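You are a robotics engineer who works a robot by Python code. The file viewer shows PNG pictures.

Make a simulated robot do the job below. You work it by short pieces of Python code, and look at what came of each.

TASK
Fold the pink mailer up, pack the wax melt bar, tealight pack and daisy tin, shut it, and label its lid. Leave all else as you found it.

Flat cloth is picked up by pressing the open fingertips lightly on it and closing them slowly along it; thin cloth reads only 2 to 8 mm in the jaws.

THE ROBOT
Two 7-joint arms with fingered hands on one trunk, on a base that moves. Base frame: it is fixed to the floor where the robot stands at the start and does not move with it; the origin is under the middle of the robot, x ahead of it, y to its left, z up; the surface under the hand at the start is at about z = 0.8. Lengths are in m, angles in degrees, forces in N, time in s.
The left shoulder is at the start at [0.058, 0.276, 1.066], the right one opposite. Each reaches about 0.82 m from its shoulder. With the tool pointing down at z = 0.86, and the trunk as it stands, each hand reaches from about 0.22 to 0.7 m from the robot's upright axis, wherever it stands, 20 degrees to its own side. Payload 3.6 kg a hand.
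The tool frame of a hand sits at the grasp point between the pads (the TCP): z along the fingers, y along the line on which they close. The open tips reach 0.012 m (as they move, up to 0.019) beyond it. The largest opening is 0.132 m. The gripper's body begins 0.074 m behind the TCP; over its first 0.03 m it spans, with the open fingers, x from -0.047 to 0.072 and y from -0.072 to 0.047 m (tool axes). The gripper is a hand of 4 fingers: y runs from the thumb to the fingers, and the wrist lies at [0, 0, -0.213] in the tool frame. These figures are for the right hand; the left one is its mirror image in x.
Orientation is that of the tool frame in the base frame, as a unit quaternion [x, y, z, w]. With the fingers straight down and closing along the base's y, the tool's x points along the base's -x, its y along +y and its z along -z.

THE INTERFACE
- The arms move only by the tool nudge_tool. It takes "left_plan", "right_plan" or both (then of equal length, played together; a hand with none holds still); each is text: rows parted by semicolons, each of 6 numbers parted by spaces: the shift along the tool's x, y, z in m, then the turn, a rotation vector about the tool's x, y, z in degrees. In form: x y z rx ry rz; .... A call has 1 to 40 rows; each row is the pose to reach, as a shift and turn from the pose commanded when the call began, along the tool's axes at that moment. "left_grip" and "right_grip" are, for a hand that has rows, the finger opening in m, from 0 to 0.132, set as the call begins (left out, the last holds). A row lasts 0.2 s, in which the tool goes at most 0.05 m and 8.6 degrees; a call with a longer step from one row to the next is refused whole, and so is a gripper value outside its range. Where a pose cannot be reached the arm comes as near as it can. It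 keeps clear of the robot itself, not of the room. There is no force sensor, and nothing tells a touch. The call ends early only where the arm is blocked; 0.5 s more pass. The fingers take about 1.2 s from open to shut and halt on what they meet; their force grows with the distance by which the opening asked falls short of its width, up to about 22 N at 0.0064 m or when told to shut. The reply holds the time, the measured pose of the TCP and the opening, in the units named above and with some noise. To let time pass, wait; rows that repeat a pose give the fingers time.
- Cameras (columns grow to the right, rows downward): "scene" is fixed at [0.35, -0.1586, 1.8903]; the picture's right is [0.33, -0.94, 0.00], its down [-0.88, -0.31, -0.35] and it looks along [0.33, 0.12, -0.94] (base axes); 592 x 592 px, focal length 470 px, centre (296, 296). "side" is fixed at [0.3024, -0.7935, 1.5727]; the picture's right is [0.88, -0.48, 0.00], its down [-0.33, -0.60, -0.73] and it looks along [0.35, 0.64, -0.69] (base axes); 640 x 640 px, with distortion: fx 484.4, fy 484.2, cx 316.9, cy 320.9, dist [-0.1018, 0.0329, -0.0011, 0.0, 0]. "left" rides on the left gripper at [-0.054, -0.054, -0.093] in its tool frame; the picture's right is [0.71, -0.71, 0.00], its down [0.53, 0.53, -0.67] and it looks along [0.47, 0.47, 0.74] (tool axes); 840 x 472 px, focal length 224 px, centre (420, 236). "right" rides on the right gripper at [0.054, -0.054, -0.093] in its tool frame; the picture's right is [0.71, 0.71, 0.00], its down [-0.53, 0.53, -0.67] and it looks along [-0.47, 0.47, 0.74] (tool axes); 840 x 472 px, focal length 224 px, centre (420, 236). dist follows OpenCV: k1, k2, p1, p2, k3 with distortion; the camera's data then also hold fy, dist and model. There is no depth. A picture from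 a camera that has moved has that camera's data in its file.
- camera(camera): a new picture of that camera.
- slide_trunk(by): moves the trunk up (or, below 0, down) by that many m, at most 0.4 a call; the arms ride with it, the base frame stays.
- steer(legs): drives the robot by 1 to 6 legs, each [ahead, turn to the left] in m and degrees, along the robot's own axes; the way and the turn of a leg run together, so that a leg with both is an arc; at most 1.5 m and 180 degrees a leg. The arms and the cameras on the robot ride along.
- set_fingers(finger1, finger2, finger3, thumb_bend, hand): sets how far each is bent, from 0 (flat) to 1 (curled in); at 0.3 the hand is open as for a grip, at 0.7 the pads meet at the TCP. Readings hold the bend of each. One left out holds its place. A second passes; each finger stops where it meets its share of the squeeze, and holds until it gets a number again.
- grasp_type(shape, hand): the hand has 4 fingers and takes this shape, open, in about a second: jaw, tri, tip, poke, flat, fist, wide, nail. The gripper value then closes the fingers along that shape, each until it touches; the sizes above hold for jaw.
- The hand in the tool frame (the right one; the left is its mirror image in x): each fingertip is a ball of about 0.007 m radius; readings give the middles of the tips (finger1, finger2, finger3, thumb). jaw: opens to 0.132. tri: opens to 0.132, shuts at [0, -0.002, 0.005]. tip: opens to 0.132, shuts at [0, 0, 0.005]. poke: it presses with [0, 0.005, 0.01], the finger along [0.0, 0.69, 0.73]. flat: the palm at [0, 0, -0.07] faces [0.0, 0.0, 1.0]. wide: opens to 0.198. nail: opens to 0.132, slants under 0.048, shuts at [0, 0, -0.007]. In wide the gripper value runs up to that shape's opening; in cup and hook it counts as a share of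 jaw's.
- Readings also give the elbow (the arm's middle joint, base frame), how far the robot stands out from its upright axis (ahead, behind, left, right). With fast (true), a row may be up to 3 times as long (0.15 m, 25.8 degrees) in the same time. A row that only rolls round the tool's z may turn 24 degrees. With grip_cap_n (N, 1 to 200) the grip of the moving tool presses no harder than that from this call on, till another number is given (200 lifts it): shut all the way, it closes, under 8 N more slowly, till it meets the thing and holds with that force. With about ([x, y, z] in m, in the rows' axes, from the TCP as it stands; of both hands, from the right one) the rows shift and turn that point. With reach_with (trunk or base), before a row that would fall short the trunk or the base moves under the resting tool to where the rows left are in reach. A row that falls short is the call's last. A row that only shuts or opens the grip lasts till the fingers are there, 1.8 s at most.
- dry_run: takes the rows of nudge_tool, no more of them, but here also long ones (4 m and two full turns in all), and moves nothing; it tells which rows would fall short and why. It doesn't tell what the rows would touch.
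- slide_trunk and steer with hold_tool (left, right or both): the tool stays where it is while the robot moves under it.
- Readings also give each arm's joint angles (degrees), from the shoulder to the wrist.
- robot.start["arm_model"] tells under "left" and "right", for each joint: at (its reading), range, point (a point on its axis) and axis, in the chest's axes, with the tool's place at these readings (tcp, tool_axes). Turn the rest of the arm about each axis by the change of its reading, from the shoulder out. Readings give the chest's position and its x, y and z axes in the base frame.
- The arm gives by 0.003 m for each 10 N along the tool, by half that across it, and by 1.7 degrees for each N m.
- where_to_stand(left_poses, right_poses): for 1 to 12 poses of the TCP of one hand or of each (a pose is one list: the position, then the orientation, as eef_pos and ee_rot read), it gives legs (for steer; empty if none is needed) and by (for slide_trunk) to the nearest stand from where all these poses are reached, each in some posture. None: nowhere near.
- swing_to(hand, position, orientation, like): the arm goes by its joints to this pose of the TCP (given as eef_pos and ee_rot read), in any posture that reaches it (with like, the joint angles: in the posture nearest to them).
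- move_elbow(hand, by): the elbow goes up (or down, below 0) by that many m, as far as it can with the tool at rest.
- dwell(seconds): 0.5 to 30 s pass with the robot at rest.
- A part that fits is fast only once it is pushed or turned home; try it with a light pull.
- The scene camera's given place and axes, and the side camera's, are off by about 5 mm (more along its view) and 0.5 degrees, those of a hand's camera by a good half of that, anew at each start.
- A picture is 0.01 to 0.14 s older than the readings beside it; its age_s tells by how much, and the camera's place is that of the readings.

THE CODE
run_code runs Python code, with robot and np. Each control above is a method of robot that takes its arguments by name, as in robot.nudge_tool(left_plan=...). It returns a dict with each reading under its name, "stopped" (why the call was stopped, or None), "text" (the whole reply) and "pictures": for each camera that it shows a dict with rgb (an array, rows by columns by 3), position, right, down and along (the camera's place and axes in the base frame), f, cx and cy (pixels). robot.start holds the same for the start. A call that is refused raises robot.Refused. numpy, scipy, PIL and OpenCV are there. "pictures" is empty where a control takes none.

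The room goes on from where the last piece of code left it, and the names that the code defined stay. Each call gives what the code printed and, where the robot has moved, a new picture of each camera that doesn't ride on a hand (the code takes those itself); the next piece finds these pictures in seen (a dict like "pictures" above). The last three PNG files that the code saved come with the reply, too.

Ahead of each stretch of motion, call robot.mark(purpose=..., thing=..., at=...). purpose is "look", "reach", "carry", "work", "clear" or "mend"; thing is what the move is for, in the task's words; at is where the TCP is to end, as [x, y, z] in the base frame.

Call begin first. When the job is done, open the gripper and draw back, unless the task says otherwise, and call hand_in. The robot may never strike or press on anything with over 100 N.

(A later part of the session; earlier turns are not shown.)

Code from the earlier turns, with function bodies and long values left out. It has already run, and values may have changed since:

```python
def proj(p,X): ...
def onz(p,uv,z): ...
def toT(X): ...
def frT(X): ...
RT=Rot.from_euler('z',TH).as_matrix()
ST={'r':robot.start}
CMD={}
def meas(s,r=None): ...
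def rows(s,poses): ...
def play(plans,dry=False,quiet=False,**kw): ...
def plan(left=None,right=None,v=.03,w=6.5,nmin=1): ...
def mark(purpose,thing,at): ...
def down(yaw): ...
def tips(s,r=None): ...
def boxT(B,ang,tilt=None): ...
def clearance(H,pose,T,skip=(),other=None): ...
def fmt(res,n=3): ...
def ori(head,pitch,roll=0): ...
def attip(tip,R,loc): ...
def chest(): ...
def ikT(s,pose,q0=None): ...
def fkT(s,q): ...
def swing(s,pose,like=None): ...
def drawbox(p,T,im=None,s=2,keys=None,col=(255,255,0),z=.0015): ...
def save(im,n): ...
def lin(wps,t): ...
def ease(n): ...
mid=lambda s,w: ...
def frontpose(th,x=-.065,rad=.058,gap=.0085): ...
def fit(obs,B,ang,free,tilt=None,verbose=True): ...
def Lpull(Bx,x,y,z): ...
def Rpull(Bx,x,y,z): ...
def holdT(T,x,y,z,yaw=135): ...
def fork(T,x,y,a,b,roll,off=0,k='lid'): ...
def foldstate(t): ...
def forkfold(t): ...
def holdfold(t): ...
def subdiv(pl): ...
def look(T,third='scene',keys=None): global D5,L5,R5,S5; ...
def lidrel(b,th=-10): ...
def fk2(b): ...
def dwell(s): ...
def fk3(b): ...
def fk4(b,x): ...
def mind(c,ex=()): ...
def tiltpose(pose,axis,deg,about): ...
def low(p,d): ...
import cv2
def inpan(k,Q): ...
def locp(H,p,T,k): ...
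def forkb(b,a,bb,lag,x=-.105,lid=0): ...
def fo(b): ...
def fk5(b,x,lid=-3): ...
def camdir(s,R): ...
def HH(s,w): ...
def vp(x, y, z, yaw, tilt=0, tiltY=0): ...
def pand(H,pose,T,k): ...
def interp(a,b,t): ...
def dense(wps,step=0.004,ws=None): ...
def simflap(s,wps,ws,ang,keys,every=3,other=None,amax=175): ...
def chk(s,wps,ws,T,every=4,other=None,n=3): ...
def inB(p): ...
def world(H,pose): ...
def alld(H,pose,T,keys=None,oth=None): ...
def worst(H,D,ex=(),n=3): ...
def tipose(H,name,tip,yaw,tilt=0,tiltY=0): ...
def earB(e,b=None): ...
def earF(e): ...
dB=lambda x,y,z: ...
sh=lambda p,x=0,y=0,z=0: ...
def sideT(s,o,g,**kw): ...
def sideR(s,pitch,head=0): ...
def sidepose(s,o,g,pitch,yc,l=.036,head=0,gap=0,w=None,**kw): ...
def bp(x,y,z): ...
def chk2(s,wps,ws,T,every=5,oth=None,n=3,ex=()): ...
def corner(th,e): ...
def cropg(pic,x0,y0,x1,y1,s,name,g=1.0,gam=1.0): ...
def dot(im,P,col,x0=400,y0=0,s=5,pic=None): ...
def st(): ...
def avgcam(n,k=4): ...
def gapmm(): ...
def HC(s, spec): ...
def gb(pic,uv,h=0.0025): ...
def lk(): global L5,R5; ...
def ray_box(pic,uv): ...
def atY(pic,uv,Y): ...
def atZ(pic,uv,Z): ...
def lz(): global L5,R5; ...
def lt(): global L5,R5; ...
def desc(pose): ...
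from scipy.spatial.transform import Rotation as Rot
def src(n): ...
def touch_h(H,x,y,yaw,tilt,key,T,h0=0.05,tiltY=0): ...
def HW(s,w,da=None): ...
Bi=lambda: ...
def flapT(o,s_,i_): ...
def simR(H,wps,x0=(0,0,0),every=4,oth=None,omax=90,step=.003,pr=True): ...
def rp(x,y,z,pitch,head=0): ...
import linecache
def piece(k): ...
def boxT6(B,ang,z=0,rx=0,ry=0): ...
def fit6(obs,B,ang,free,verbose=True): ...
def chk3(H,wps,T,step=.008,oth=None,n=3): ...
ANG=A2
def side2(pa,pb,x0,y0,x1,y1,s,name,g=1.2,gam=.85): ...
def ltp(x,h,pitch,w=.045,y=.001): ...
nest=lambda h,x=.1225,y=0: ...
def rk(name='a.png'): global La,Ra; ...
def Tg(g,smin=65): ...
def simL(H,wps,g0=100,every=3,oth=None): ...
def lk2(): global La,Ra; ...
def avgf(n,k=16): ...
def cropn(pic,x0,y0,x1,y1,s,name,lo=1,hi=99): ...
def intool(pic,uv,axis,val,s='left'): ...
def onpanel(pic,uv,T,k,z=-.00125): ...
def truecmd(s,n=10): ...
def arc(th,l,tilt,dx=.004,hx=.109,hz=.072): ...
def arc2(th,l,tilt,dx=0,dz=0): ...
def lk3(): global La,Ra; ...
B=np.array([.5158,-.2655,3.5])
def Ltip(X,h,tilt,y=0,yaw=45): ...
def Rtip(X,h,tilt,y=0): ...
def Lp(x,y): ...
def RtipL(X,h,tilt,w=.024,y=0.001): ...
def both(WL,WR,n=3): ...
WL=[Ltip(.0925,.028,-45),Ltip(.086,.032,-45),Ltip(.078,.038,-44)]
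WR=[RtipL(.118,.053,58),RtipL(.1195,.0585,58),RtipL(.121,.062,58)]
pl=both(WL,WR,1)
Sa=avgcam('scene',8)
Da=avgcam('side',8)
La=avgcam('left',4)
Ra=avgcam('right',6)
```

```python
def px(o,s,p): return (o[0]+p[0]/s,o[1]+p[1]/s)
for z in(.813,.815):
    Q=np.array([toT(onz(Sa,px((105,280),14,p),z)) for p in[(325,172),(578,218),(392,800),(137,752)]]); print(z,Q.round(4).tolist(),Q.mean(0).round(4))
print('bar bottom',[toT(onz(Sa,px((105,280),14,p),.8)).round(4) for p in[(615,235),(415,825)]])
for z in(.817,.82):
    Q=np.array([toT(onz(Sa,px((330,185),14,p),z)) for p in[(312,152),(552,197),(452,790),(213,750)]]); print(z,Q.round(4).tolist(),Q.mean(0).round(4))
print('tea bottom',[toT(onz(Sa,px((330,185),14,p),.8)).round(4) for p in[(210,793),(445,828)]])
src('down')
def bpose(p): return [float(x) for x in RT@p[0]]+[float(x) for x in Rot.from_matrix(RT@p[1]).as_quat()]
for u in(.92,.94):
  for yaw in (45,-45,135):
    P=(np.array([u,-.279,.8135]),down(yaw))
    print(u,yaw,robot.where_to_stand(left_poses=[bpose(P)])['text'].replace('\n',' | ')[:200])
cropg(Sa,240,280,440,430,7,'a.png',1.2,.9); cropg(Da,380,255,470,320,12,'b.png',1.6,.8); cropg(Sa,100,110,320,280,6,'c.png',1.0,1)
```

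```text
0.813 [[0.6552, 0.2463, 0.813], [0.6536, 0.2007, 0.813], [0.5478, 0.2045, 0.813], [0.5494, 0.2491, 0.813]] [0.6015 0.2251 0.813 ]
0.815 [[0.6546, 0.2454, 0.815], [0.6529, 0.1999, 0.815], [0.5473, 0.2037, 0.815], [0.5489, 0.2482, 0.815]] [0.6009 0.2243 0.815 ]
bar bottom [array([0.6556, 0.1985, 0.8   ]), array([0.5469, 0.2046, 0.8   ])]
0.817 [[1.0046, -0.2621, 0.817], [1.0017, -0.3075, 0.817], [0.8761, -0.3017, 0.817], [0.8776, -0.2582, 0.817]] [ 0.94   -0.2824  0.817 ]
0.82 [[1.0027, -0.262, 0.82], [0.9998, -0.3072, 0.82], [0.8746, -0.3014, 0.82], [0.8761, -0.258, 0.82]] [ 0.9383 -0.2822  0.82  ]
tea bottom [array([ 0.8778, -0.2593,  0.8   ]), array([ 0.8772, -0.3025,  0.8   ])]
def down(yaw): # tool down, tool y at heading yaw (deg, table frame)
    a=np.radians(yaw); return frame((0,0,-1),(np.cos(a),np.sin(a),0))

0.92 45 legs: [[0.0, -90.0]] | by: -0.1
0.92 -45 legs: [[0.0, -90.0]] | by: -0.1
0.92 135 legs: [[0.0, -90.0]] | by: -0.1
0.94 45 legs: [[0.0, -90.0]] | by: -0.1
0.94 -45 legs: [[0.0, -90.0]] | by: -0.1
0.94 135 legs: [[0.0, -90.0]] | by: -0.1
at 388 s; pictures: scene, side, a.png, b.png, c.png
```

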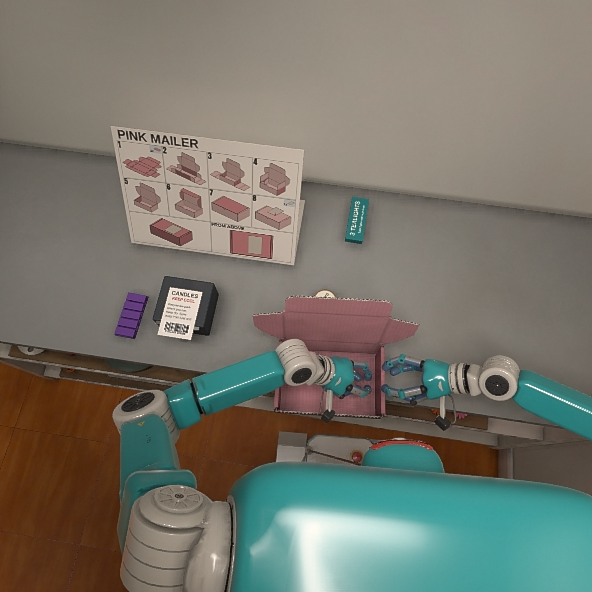

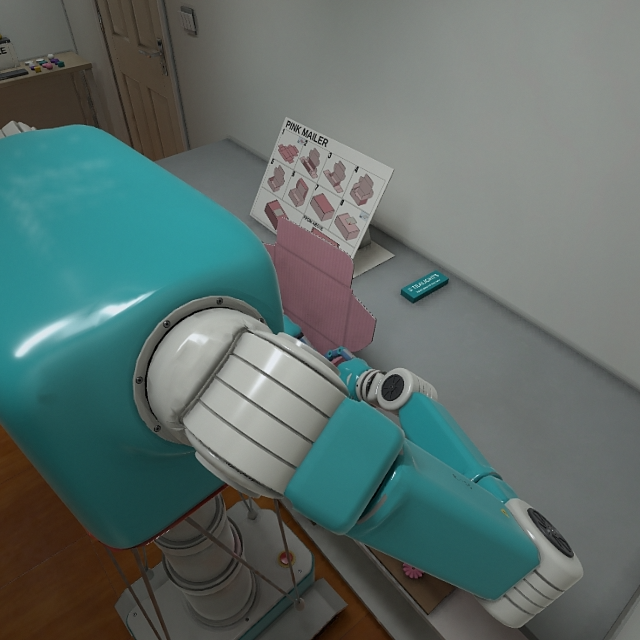

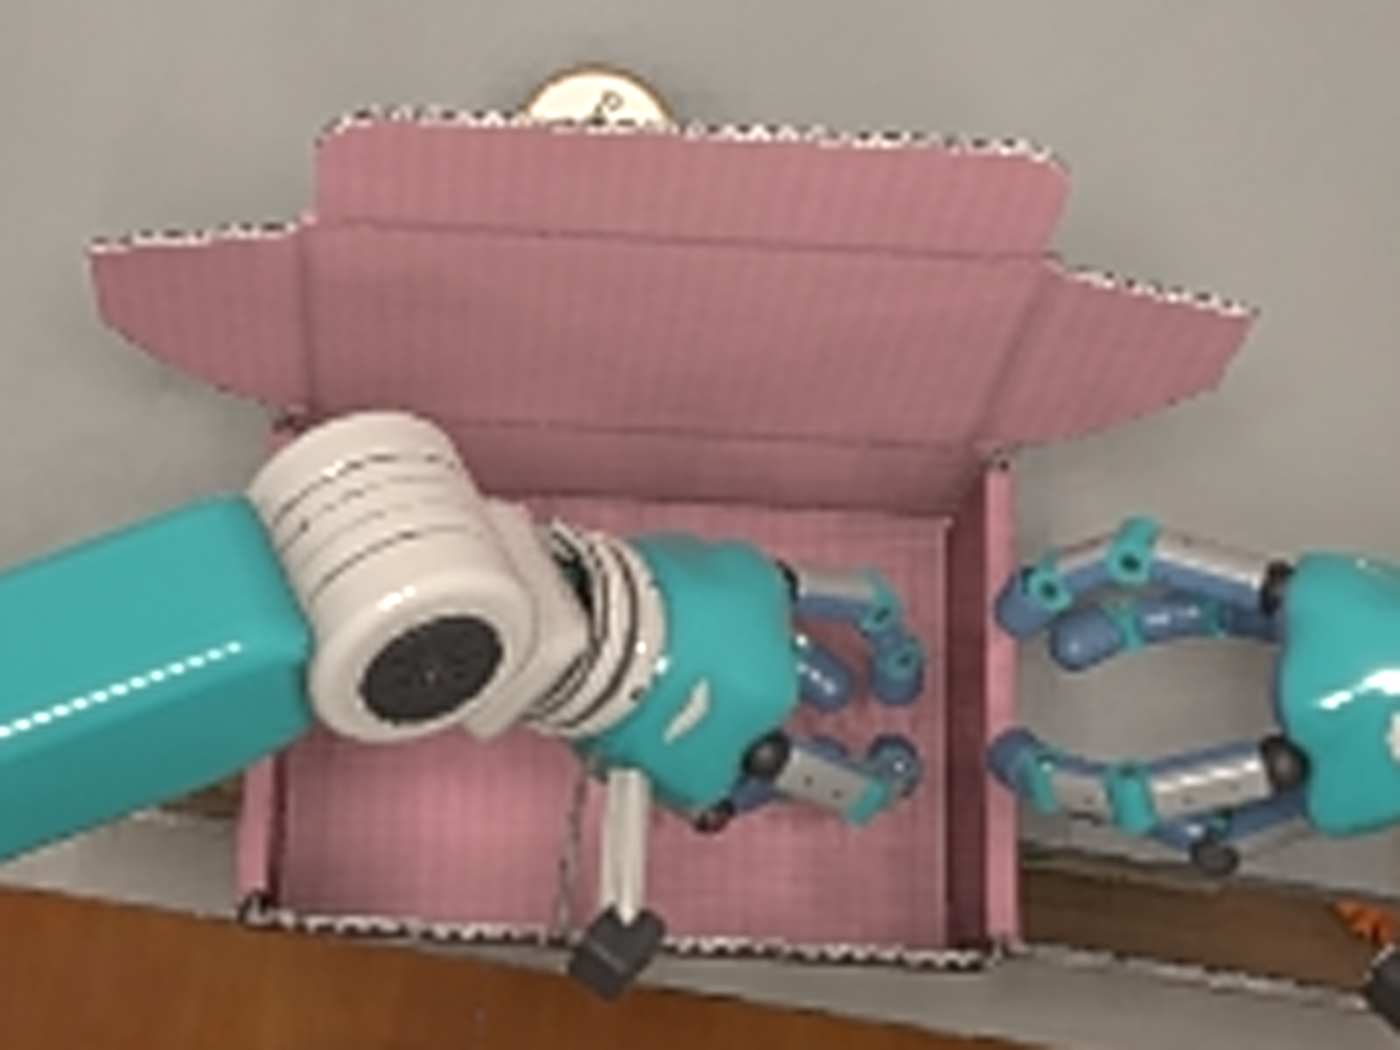

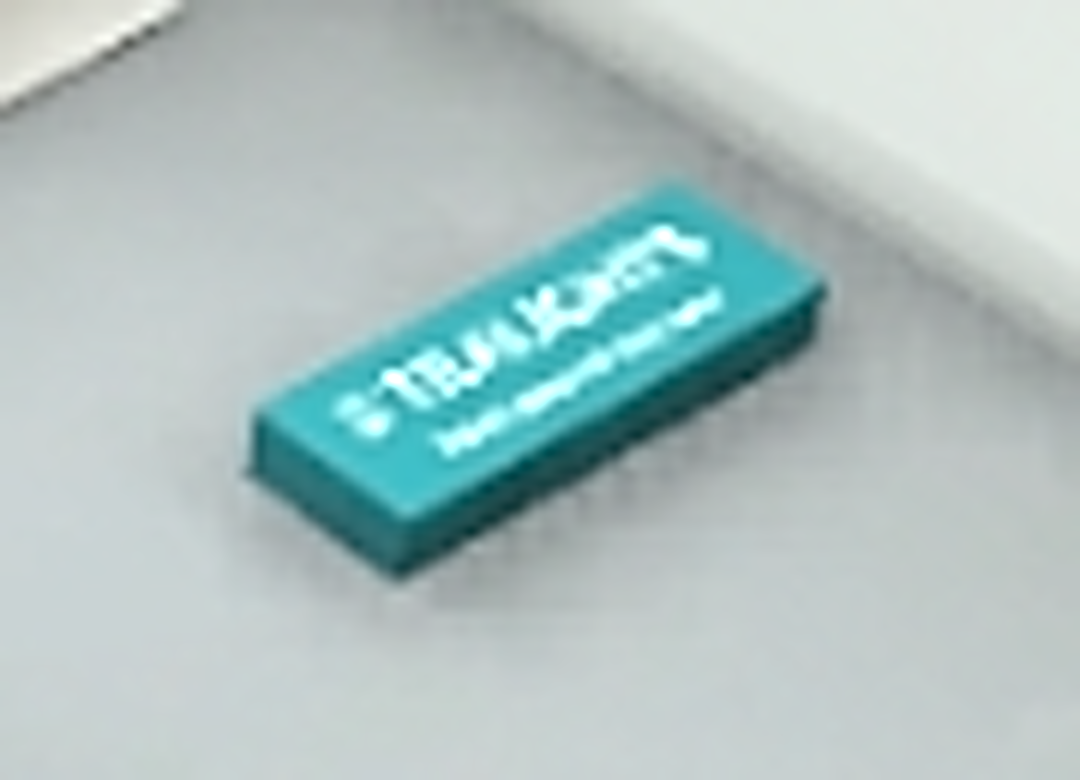

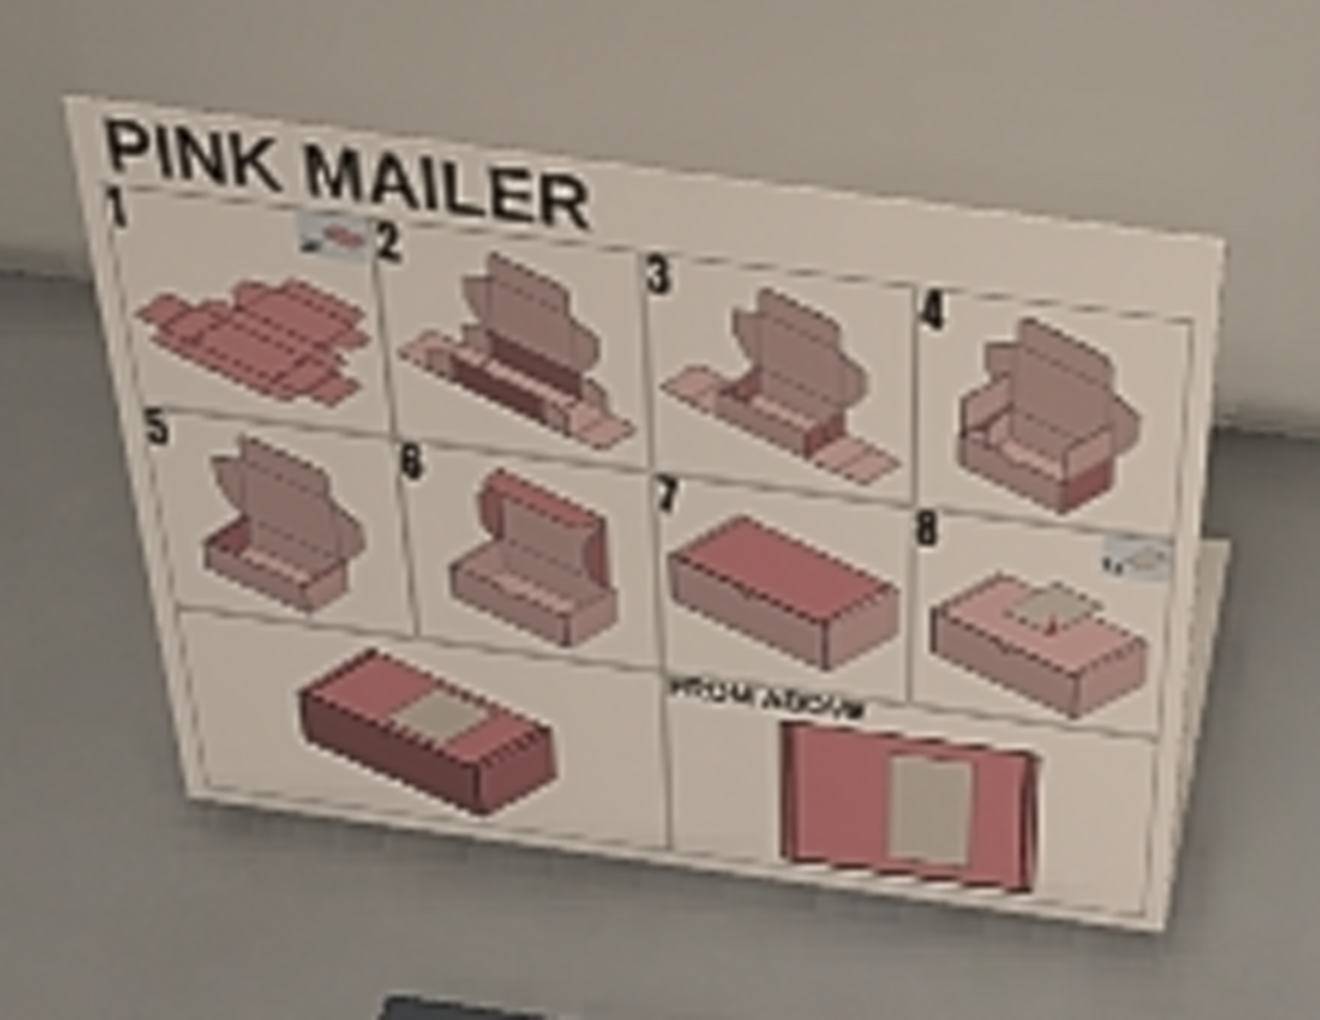

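```python
print(robot.start['chest position'],robot.start['chest axes'],robot.start.get('trunk travel left (down, up)'))
def pitched(p,yaw,pitch,head=0):
    R=Rot.from_euler('z',head,degrees=True).as_matrix()@Rot.from_euler('y',-pitch,degrees=True).as_matrix()@down(yaw); return (np.array(p,float),R)
for pit in(15,25,35,45,55):
    P=pitched([.92,-.2825,.815],45,pit,-2)
    print(pit,(P[0]-.213*P[1][:,2]).round(3),robot.where_to_stand(left_poses=[bpose(P)])['text'].replace('\n',' | ')[:100])
    t=robot.dry_run(left_plan=rows('left',[(np.array([.6,-.1,.95]),P[1]),P]))['text']; print('    ',t.split('left fingertips')[0][:400].replace('\n',' | '))
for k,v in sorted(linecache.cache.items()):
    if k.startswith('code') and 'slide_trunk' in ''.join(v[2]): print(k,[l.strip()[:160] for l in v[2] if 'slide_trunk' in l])
```

```text
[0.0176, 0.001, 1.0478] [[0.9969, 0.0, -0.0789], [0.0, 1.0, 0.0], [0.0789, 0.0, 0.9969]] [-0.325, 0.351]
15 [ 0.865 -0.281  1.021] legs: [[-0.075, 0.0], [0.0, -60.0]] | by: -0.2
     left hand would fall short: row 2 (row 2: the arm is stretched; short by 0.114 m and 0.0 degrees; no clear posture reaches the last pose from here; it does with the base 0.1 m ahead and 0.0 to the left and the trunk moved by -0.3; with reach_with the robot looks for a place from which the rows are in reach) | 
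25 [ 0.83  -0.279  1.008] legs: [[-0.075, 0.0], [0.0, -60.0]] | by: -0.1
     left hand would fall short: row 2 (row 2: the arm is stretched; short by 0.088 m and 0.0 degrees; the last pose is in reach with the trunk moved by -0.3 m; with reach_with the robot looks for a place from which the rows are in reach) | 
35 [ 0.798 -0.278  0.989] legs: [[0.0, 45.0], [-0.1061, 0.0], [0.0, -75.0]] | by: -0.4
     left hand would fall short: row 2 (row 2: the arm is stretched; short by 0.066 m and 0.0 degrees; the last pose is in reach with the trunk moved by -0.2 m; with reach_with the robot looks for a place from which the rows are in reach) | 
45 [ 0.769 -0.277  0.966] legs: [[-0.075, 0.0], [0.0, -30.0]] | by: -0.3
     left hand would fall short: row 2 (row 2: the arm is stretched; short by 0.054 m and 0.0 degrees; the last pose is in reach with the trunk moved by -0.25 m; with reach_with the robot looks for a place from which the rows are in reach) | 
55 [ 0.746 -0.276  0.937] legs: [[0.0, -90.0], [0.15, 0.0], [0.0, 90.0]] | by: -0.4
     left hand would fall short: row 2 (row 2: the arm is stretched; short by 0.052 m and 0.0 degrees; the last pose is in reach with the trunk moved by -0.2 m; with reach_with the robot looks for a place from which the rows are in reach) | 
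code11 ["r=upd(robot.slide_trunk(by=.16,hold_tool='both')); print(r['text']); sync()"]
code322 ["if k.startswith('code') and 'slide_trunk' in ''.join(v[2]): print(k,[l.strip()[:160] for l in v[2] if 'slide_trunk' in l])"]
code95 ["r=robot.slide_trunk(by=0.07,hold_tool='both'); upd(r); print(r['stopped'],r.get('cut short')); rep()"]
at 388 s; pictures: scene, side
```

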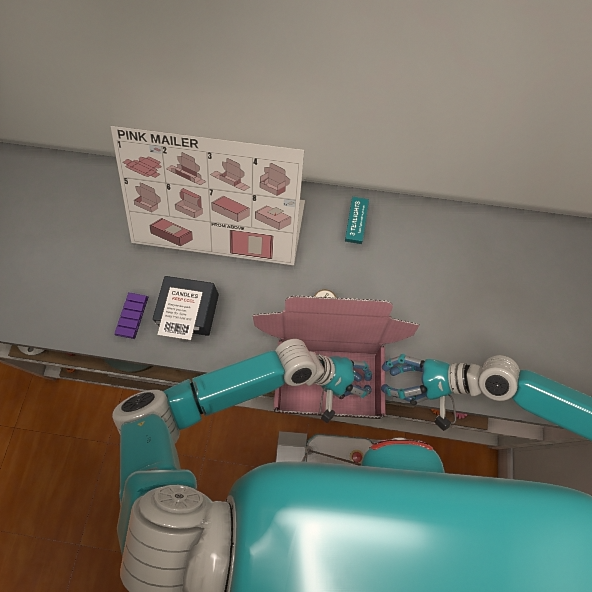

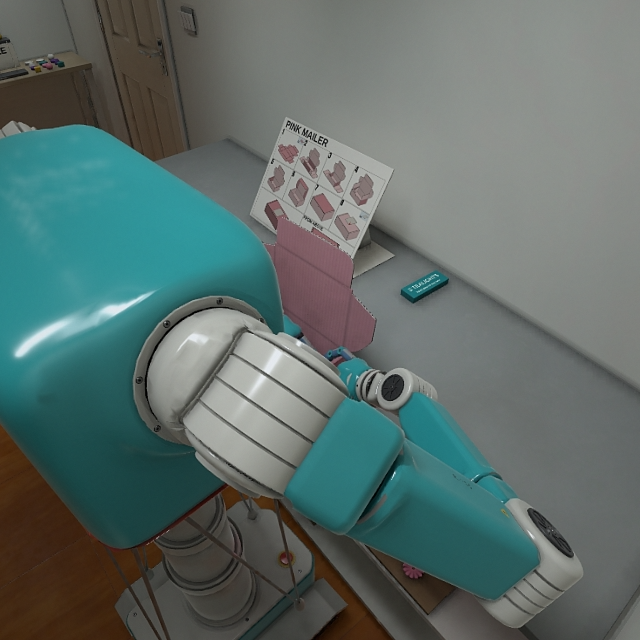

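```python
for p in[(497,452),(497,480),(512,480)]: print(p,toT(onz(Sa,p,0.)).round(3))
cropg(Sa,400,330,592,592,5,'a.png',1.5,.8); cropg(Ra,0,0,840,472,2,'b.png',1.2,.9); cropg(La,0,0,840,472,2,'c.png',1.2,.9)
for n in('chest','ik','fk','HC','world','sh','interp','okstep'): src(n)
print(toT(np.array(ST['r']['chest position'])), HW('left',.08)[0][:60:3])
```

```text
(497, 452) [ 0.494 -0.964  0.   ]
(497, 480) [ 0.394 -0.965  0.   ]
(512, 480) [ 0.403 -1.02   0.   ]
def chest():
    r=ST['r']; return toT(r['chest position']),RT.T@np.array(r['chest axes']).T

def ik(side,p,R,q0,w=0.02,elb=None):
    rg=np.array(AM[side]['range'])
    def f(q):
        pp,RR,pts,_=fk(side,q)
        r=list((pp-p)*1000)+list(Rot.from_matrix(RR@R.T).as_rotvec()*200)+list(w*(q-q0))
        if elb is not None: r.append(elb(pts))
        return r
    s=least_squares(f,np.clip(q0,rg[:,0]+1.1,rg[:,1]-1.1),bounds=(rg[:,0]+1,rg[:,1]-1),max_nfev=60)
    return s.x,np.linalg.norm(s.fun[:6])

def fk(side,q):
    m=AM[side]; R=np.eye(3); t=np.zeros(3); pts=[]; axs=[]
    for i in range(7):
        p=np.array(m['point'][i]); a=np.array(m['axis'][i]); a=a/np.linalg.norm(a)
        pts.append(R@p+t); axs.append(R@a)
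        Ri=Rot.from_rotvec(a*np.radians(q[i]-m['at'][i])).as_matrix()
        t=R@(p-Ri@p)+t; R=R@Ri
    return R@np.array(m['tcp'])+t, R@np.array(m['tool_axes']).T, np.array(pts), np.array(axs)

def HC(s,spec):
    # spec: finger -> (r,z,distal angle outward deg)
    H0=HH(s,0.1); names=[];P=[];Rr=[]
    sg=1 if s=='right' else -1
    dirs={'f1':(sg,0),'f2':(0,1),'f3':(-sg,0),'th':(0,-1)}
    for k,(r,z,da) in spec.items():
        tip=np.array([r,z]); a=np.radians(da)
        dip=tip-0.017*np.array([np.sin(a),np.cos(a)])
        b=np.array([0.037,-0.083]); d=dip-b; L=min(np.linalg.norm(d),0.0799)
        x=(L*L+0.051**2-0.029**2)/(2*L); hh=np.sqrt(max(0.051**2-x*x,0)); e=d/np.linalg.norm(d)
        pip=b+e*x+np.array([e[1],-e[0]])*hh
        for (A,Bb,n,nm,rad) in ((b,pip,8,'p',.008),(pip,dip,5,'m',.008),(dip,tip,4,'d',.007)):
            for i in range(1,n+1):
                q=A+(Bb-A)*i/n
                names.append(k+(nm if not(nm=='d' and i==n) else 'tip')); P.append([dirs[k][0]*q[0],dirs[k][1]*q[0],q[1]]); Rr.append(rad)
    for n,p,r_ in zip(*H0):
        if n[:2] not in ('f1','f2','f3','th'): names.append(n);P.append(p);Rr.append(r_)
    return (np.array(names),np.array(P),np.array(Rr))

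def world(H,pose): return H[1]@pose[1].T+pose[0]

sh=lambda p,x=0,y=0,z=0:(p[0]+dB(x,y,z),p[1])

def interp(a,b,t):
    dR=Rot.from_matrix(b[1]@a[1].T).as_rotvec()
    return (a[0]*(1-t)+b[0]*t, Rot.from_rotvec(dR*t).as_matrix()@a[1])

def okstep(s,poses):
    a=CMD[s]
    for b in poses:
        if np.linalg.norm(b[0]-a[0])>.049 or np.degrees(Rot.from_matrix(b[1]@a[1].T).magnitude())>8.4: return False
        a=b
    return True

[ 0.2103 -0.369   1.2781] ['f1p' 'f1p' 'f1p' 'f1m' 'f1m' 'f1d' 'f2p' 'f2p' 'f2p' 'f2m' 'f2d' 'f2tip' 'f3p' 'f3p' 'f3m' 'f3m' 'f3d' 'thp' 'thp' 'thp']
at 388 s; pictures: a.png, b.png, c.png
```

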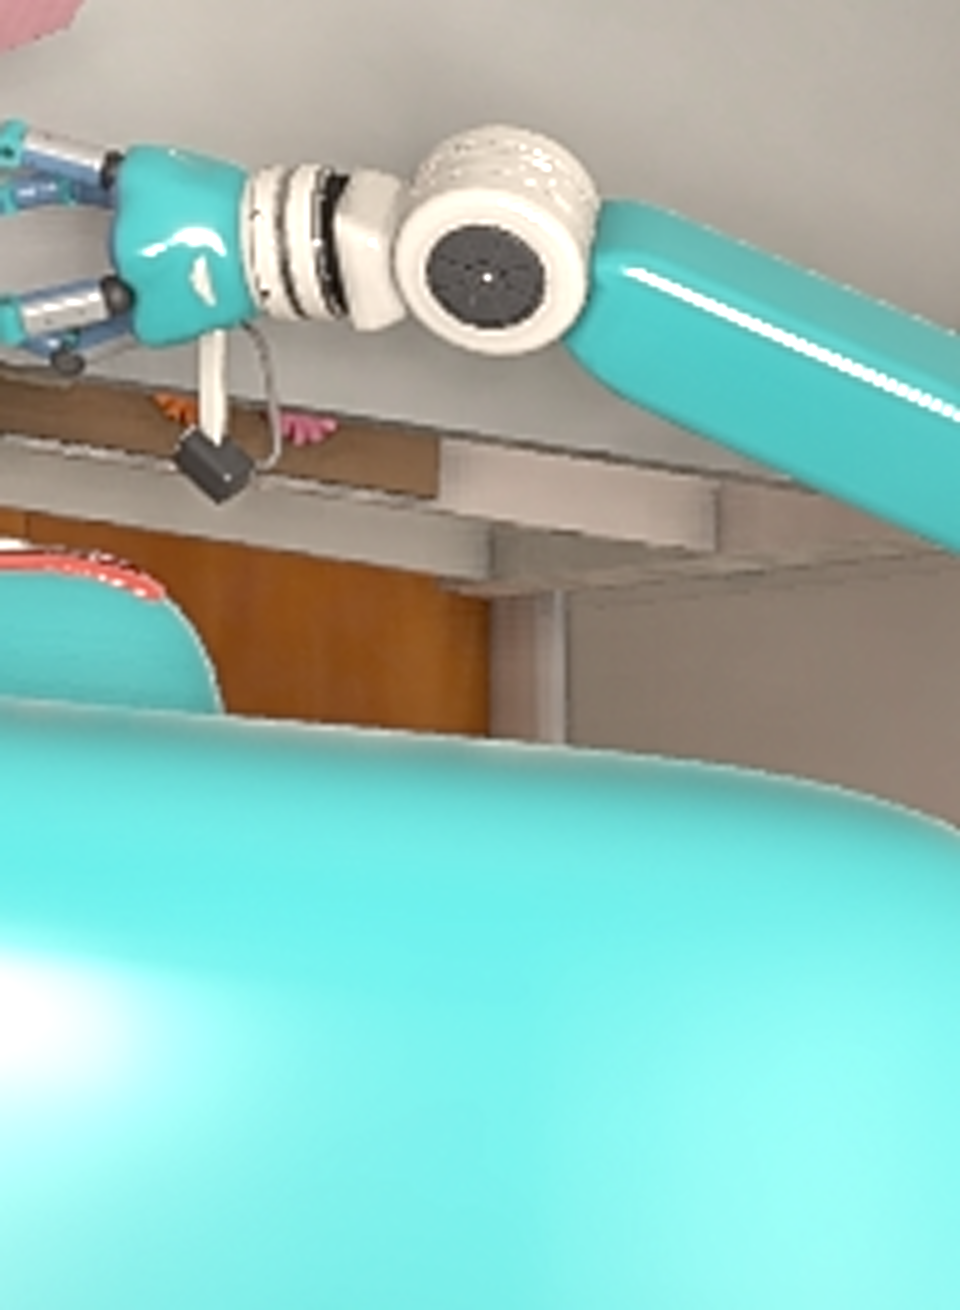

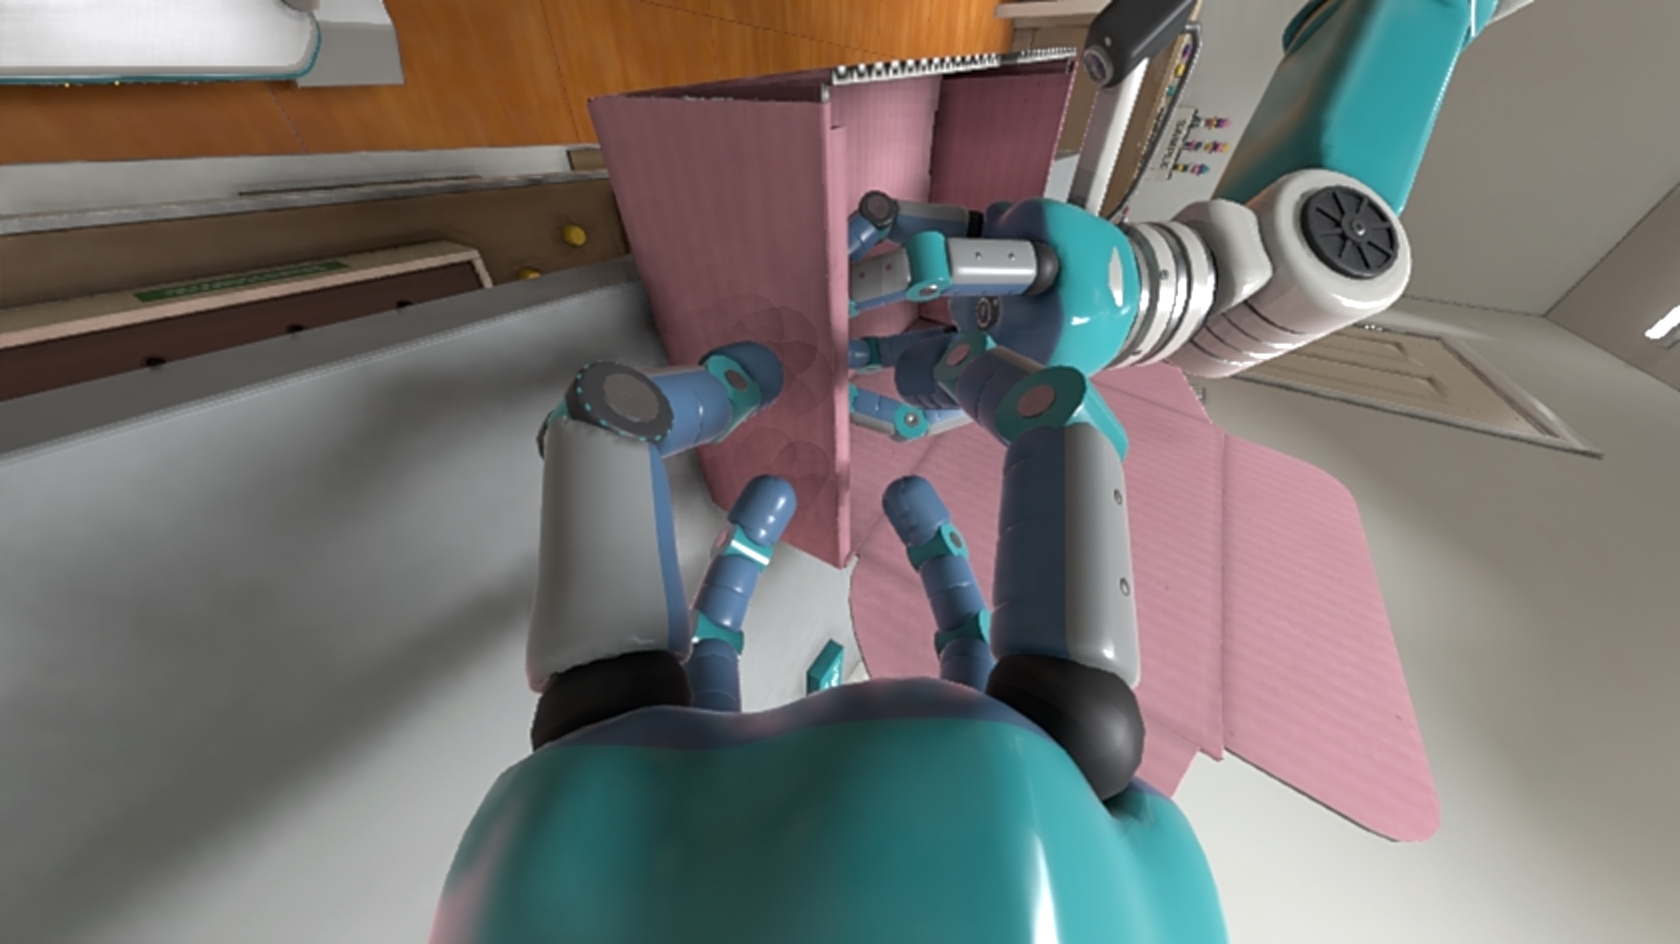

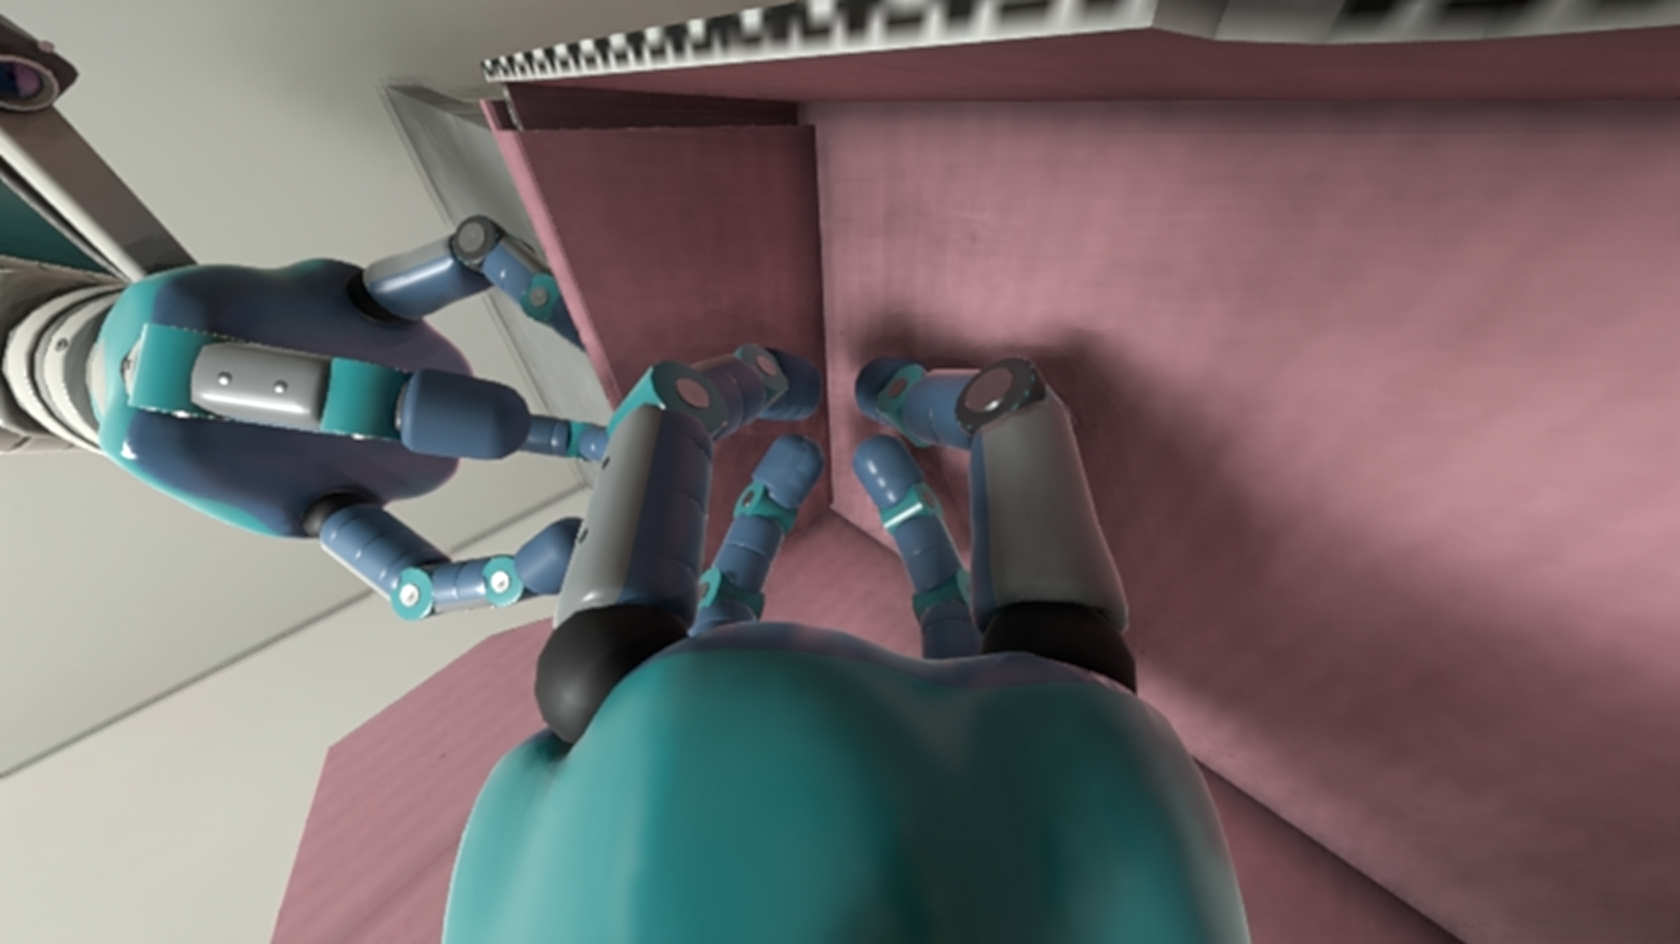

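```python
h=.00125
oR_=[(Ra,'oR',(.114956,-.0739286,-h),(590/2,100/2)),(Ra,'oR',(.186308,-.0739286,-h),(822/2,101/2)),(Ra,'oR',(.186308,.0739286,-h),(840/2,568/2)),(Ra,'f',(.1124785,-.144686,h),(833/2,83/2)),(Ra,'f',(-.1124785,-.144686,h),(1076/2,54/2),.5),(Ra,'oR',(.114956,.0739286,-h),(714/2,502/2),.7)]
oL_=[(La,'oR',(.186308,-.0739286,0),Lp(175,202)),(La,'iR',(.262615,-.067388,-h),Lp(830,252)),(La,'f',(.1124785,-.144686,h),Lp(175,162)),(La,'iR',(.262615,.067388,-h),Lp(862,1015),.5)]
ANG=dict(ANG,sR=95,iR=86)
B,ANG,_=fit6(oL_+oR_,B,ANG,['u','v','h','oR','f'])
print('dispenser left edge',[toT(onz(Sa,px((105,280),14,p),.875)).round(3) for p in[(815,0),(672,545)]])
BAR=np.array([.601,.2245]); YB=-45-1.8
Pb=(np.array([.616,.224,.895]),down(YB))
L0=CMD['left']
WL=[vp(.045,-.003,.075,45,-36),vp(-.01,-.012,.135,40,-24),(np.array([.505,-.05,.965]),Rot.from_euler('x',-10,degrees=True).as_matrix()@down(10)),(np.array([.57,.15,.955]),down(-32)),Pb]
T=boxT(B,dict(ANG,wL=-8)); 
for t,p,w in dense([L0]+WL,.03):
    H=HW('left',min(.095,.018+t*.04)); print('%.2f'%t,p[0].round(3),worst(H,alld(H,p,T,oth=(HW('right',.045),meas('right'))),n=2))
pl=plan(left=WL,v=.045,w=7.5); print(len(pl['left'])); play(pl,dry=True);
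```

```text
{'u': 515.3, 'v': -261.0, 'h': 5.0, 'oR': 88.8, 'f': 86.0} res [-0.7  1.  -0.7  0.2 -0.3 -0.  -0.1 -1.4  0.4 -0.2  0.2  0.9 -0.8 -0.9  0.3 -0.2 -0.3  0.3 -0.2 -0.9]
dispenser left edge [array([0.677, 0.148, 0.875]), array([0.582, 0.147, 0.875])]
0.50 [ 0.518 -0.319  0.854] [(26, 'f2tip', 'iR'), (27, 'f2d', 'sR')]
1.00 [ 0.516 -0.306  0.875] [(27, 'thp', 'f'), (34, 'f1tip', 'other')]
1.33 [ 0.512 -0.288  0.895] [(29, 'thm', 'f'), (37, 'f3p', 'lid')]
1.67 [ 0.507 -0.27   0.915] [(34, 'thtip', 'f'), (40, 'f3p', 'lid')]
2.00 [ 0.502 -0.252  0.935] [(42, 'f3m', 'lid'), (44, 'thtip', 'f')]
2.14 [ 0.503 -0.223  0.939] [(45, 'f2m', 'lid'), (48, 'f3m', 'wL')]
2.29 [ 0.503 -0.194  0.944] [(37, 'f2m', 'lid'), (43, 'f3tip', 'iL')]
2.43 [ 0.504 -0.165  0.948] [(31, 'f2m', 'lid'), (38, 'f2p', 'wL')]
2.57 [ 0.504 -0.137  0.952] [(25, 'f2m', 'lid'), (25, 'f2m', 'wL')]
2.71 [ 0.504 -0.108  0.956] [(25, 'f2m', 'wL'), (41, 'f2m', 'lid')]
2.86 [ 0.505 -0.079  0.961] [(28, 'f2m', 'wL'), (72, 'f2m', 'lid')]
3.00 [ 0.505 -0.05   0.965] [(51, 'f2m', 'wL'), (84, 'f1m', 'lid')]
3.12 [ 0.513 -0.025  0.964] [(64, 'f2m', 'wL'), (94, 'f1m', 'lid')]
3.25 [ 0.521 -0.     0.962] [(76, 'f1m', 'wL'), (109, 'f1m', 'lid')]
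3.38 [0.529 0.025 0.961] [(85, 'f1m', 'wL'), (128, 'f1m', 'lid')]
3.50 [0.538 0.05  0.96 ] [(99, 'f1m', 'wL'), (143, 'f3tip', 'table')]
3.62 [0.546 0.075 0.959] [(117, 'f1m', 'wL'), (143, 'f3tip', 'table')]
3.75 [0.554 0.1   0.957] [(138, 'f1m', 'wL'), (143, 'f3tip', 'table')]
3.88 [0.562 0.125 0.956] [(143, 'f3tip', 'table'), (161, 'f1m', 'wL')]
4.00 [0.57  0.15  0.955] [(143, 'f1tip', 'table'), (185, 'f1p', 'wL')]
4.25 [0.582 0.168 0.94 ] [(128, 'f1tip', 'table'), (202, 'f1p', 'wL')]
4.50 [0.593 0.187 0.925] [(113, 'f1tip', 'table'), (220, 'f1p', 'wL')]
4.75 [0.604 0.206 0.91 ] [(98, 'f1tip', 'table'), (240, 'f1p', 'wL')]
5.00 [0.616 0.224 0.895] [(83, 'f1tip', 'table'), (260, 'f1p', 'wL')]
20
dry: every row is in reach
left fingertips at the last pose, as now bent (base frame): [[0.555, 0.319, 0.89], [0.577, 0.322, 0.89], [0.574, 0.345, 0.89], [0.551, 0.341, 0.89]]
at 388 s; pictures: scene, side
```

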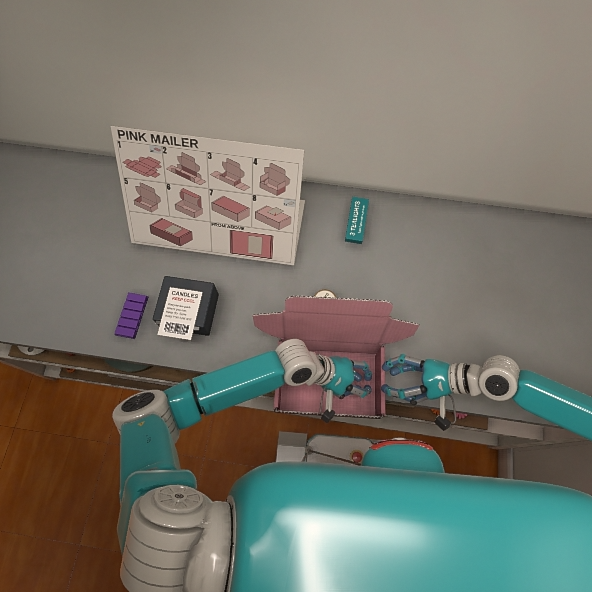

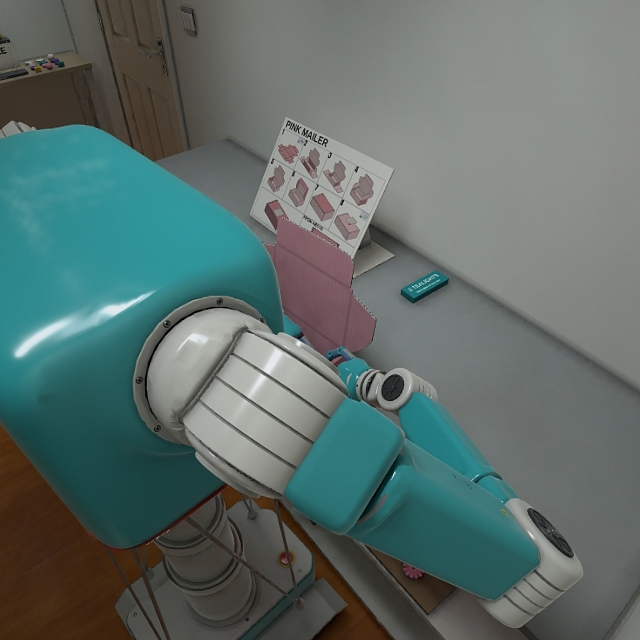

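```python
mark('reach','wax melt bar',[.616,.224,.8147])
full=pl['left']
r=play({'left':full[:6]},quiet=True)
r=play({'left':full[6:]},left_grip=.095)
La=avgcam('left',4)
def drawP(pic,pts,s=2,col=(255,255,0),im=None,closed=True):
    if im is None: im=cv2.resize(pic['rgb'],None,fx=s,fy=s,interpolation=cv2.INTER_CUBIC)
    uv=(proj(pic,np.array([frT(np.array(p)) for p in pts]))+.5)*s
    cv2.polylines(im,[uv.round().astype(np.int32)],closed,col,1,cv2.LINE_AA); return im
def rect(c,L,W,hd,z):
    a=np.radians(hd); e=np.array([np.cos(a),np.sin(a)]); n=np.array([-e[1],e[0]]); return [np.r_[c+i*L/2*e+j*W/2*n,z] for i,j in((1,1),(1,-1),(-1,-1),(-1,1))]
im=drawP(La,rect(BAR,.106,.045,-1.8,.815)); save(im,'a.png'); cropg(La,320,40,560,340,5,'b.png',1.2,.9)
```

```text
TEXT ["left joints allow a turn about the tool's z of: [310.0, -160.0]"]
TEXT ["left joints allow a turn about the tool's z of: [120.0, -220.0]"]
left p [0.6161 0.222  0.8944] err mm [ 0.1 -2.  -0.6] rot err [0.1 0.1 0.1] w 0.0942 q [33.4, 66.9, -42.2, 67.8, 77.2, -75.6, -48.0] elbow [0.339 0.188 1.188]
at 393 s; pictures: scene, side, a.png, b.png
```

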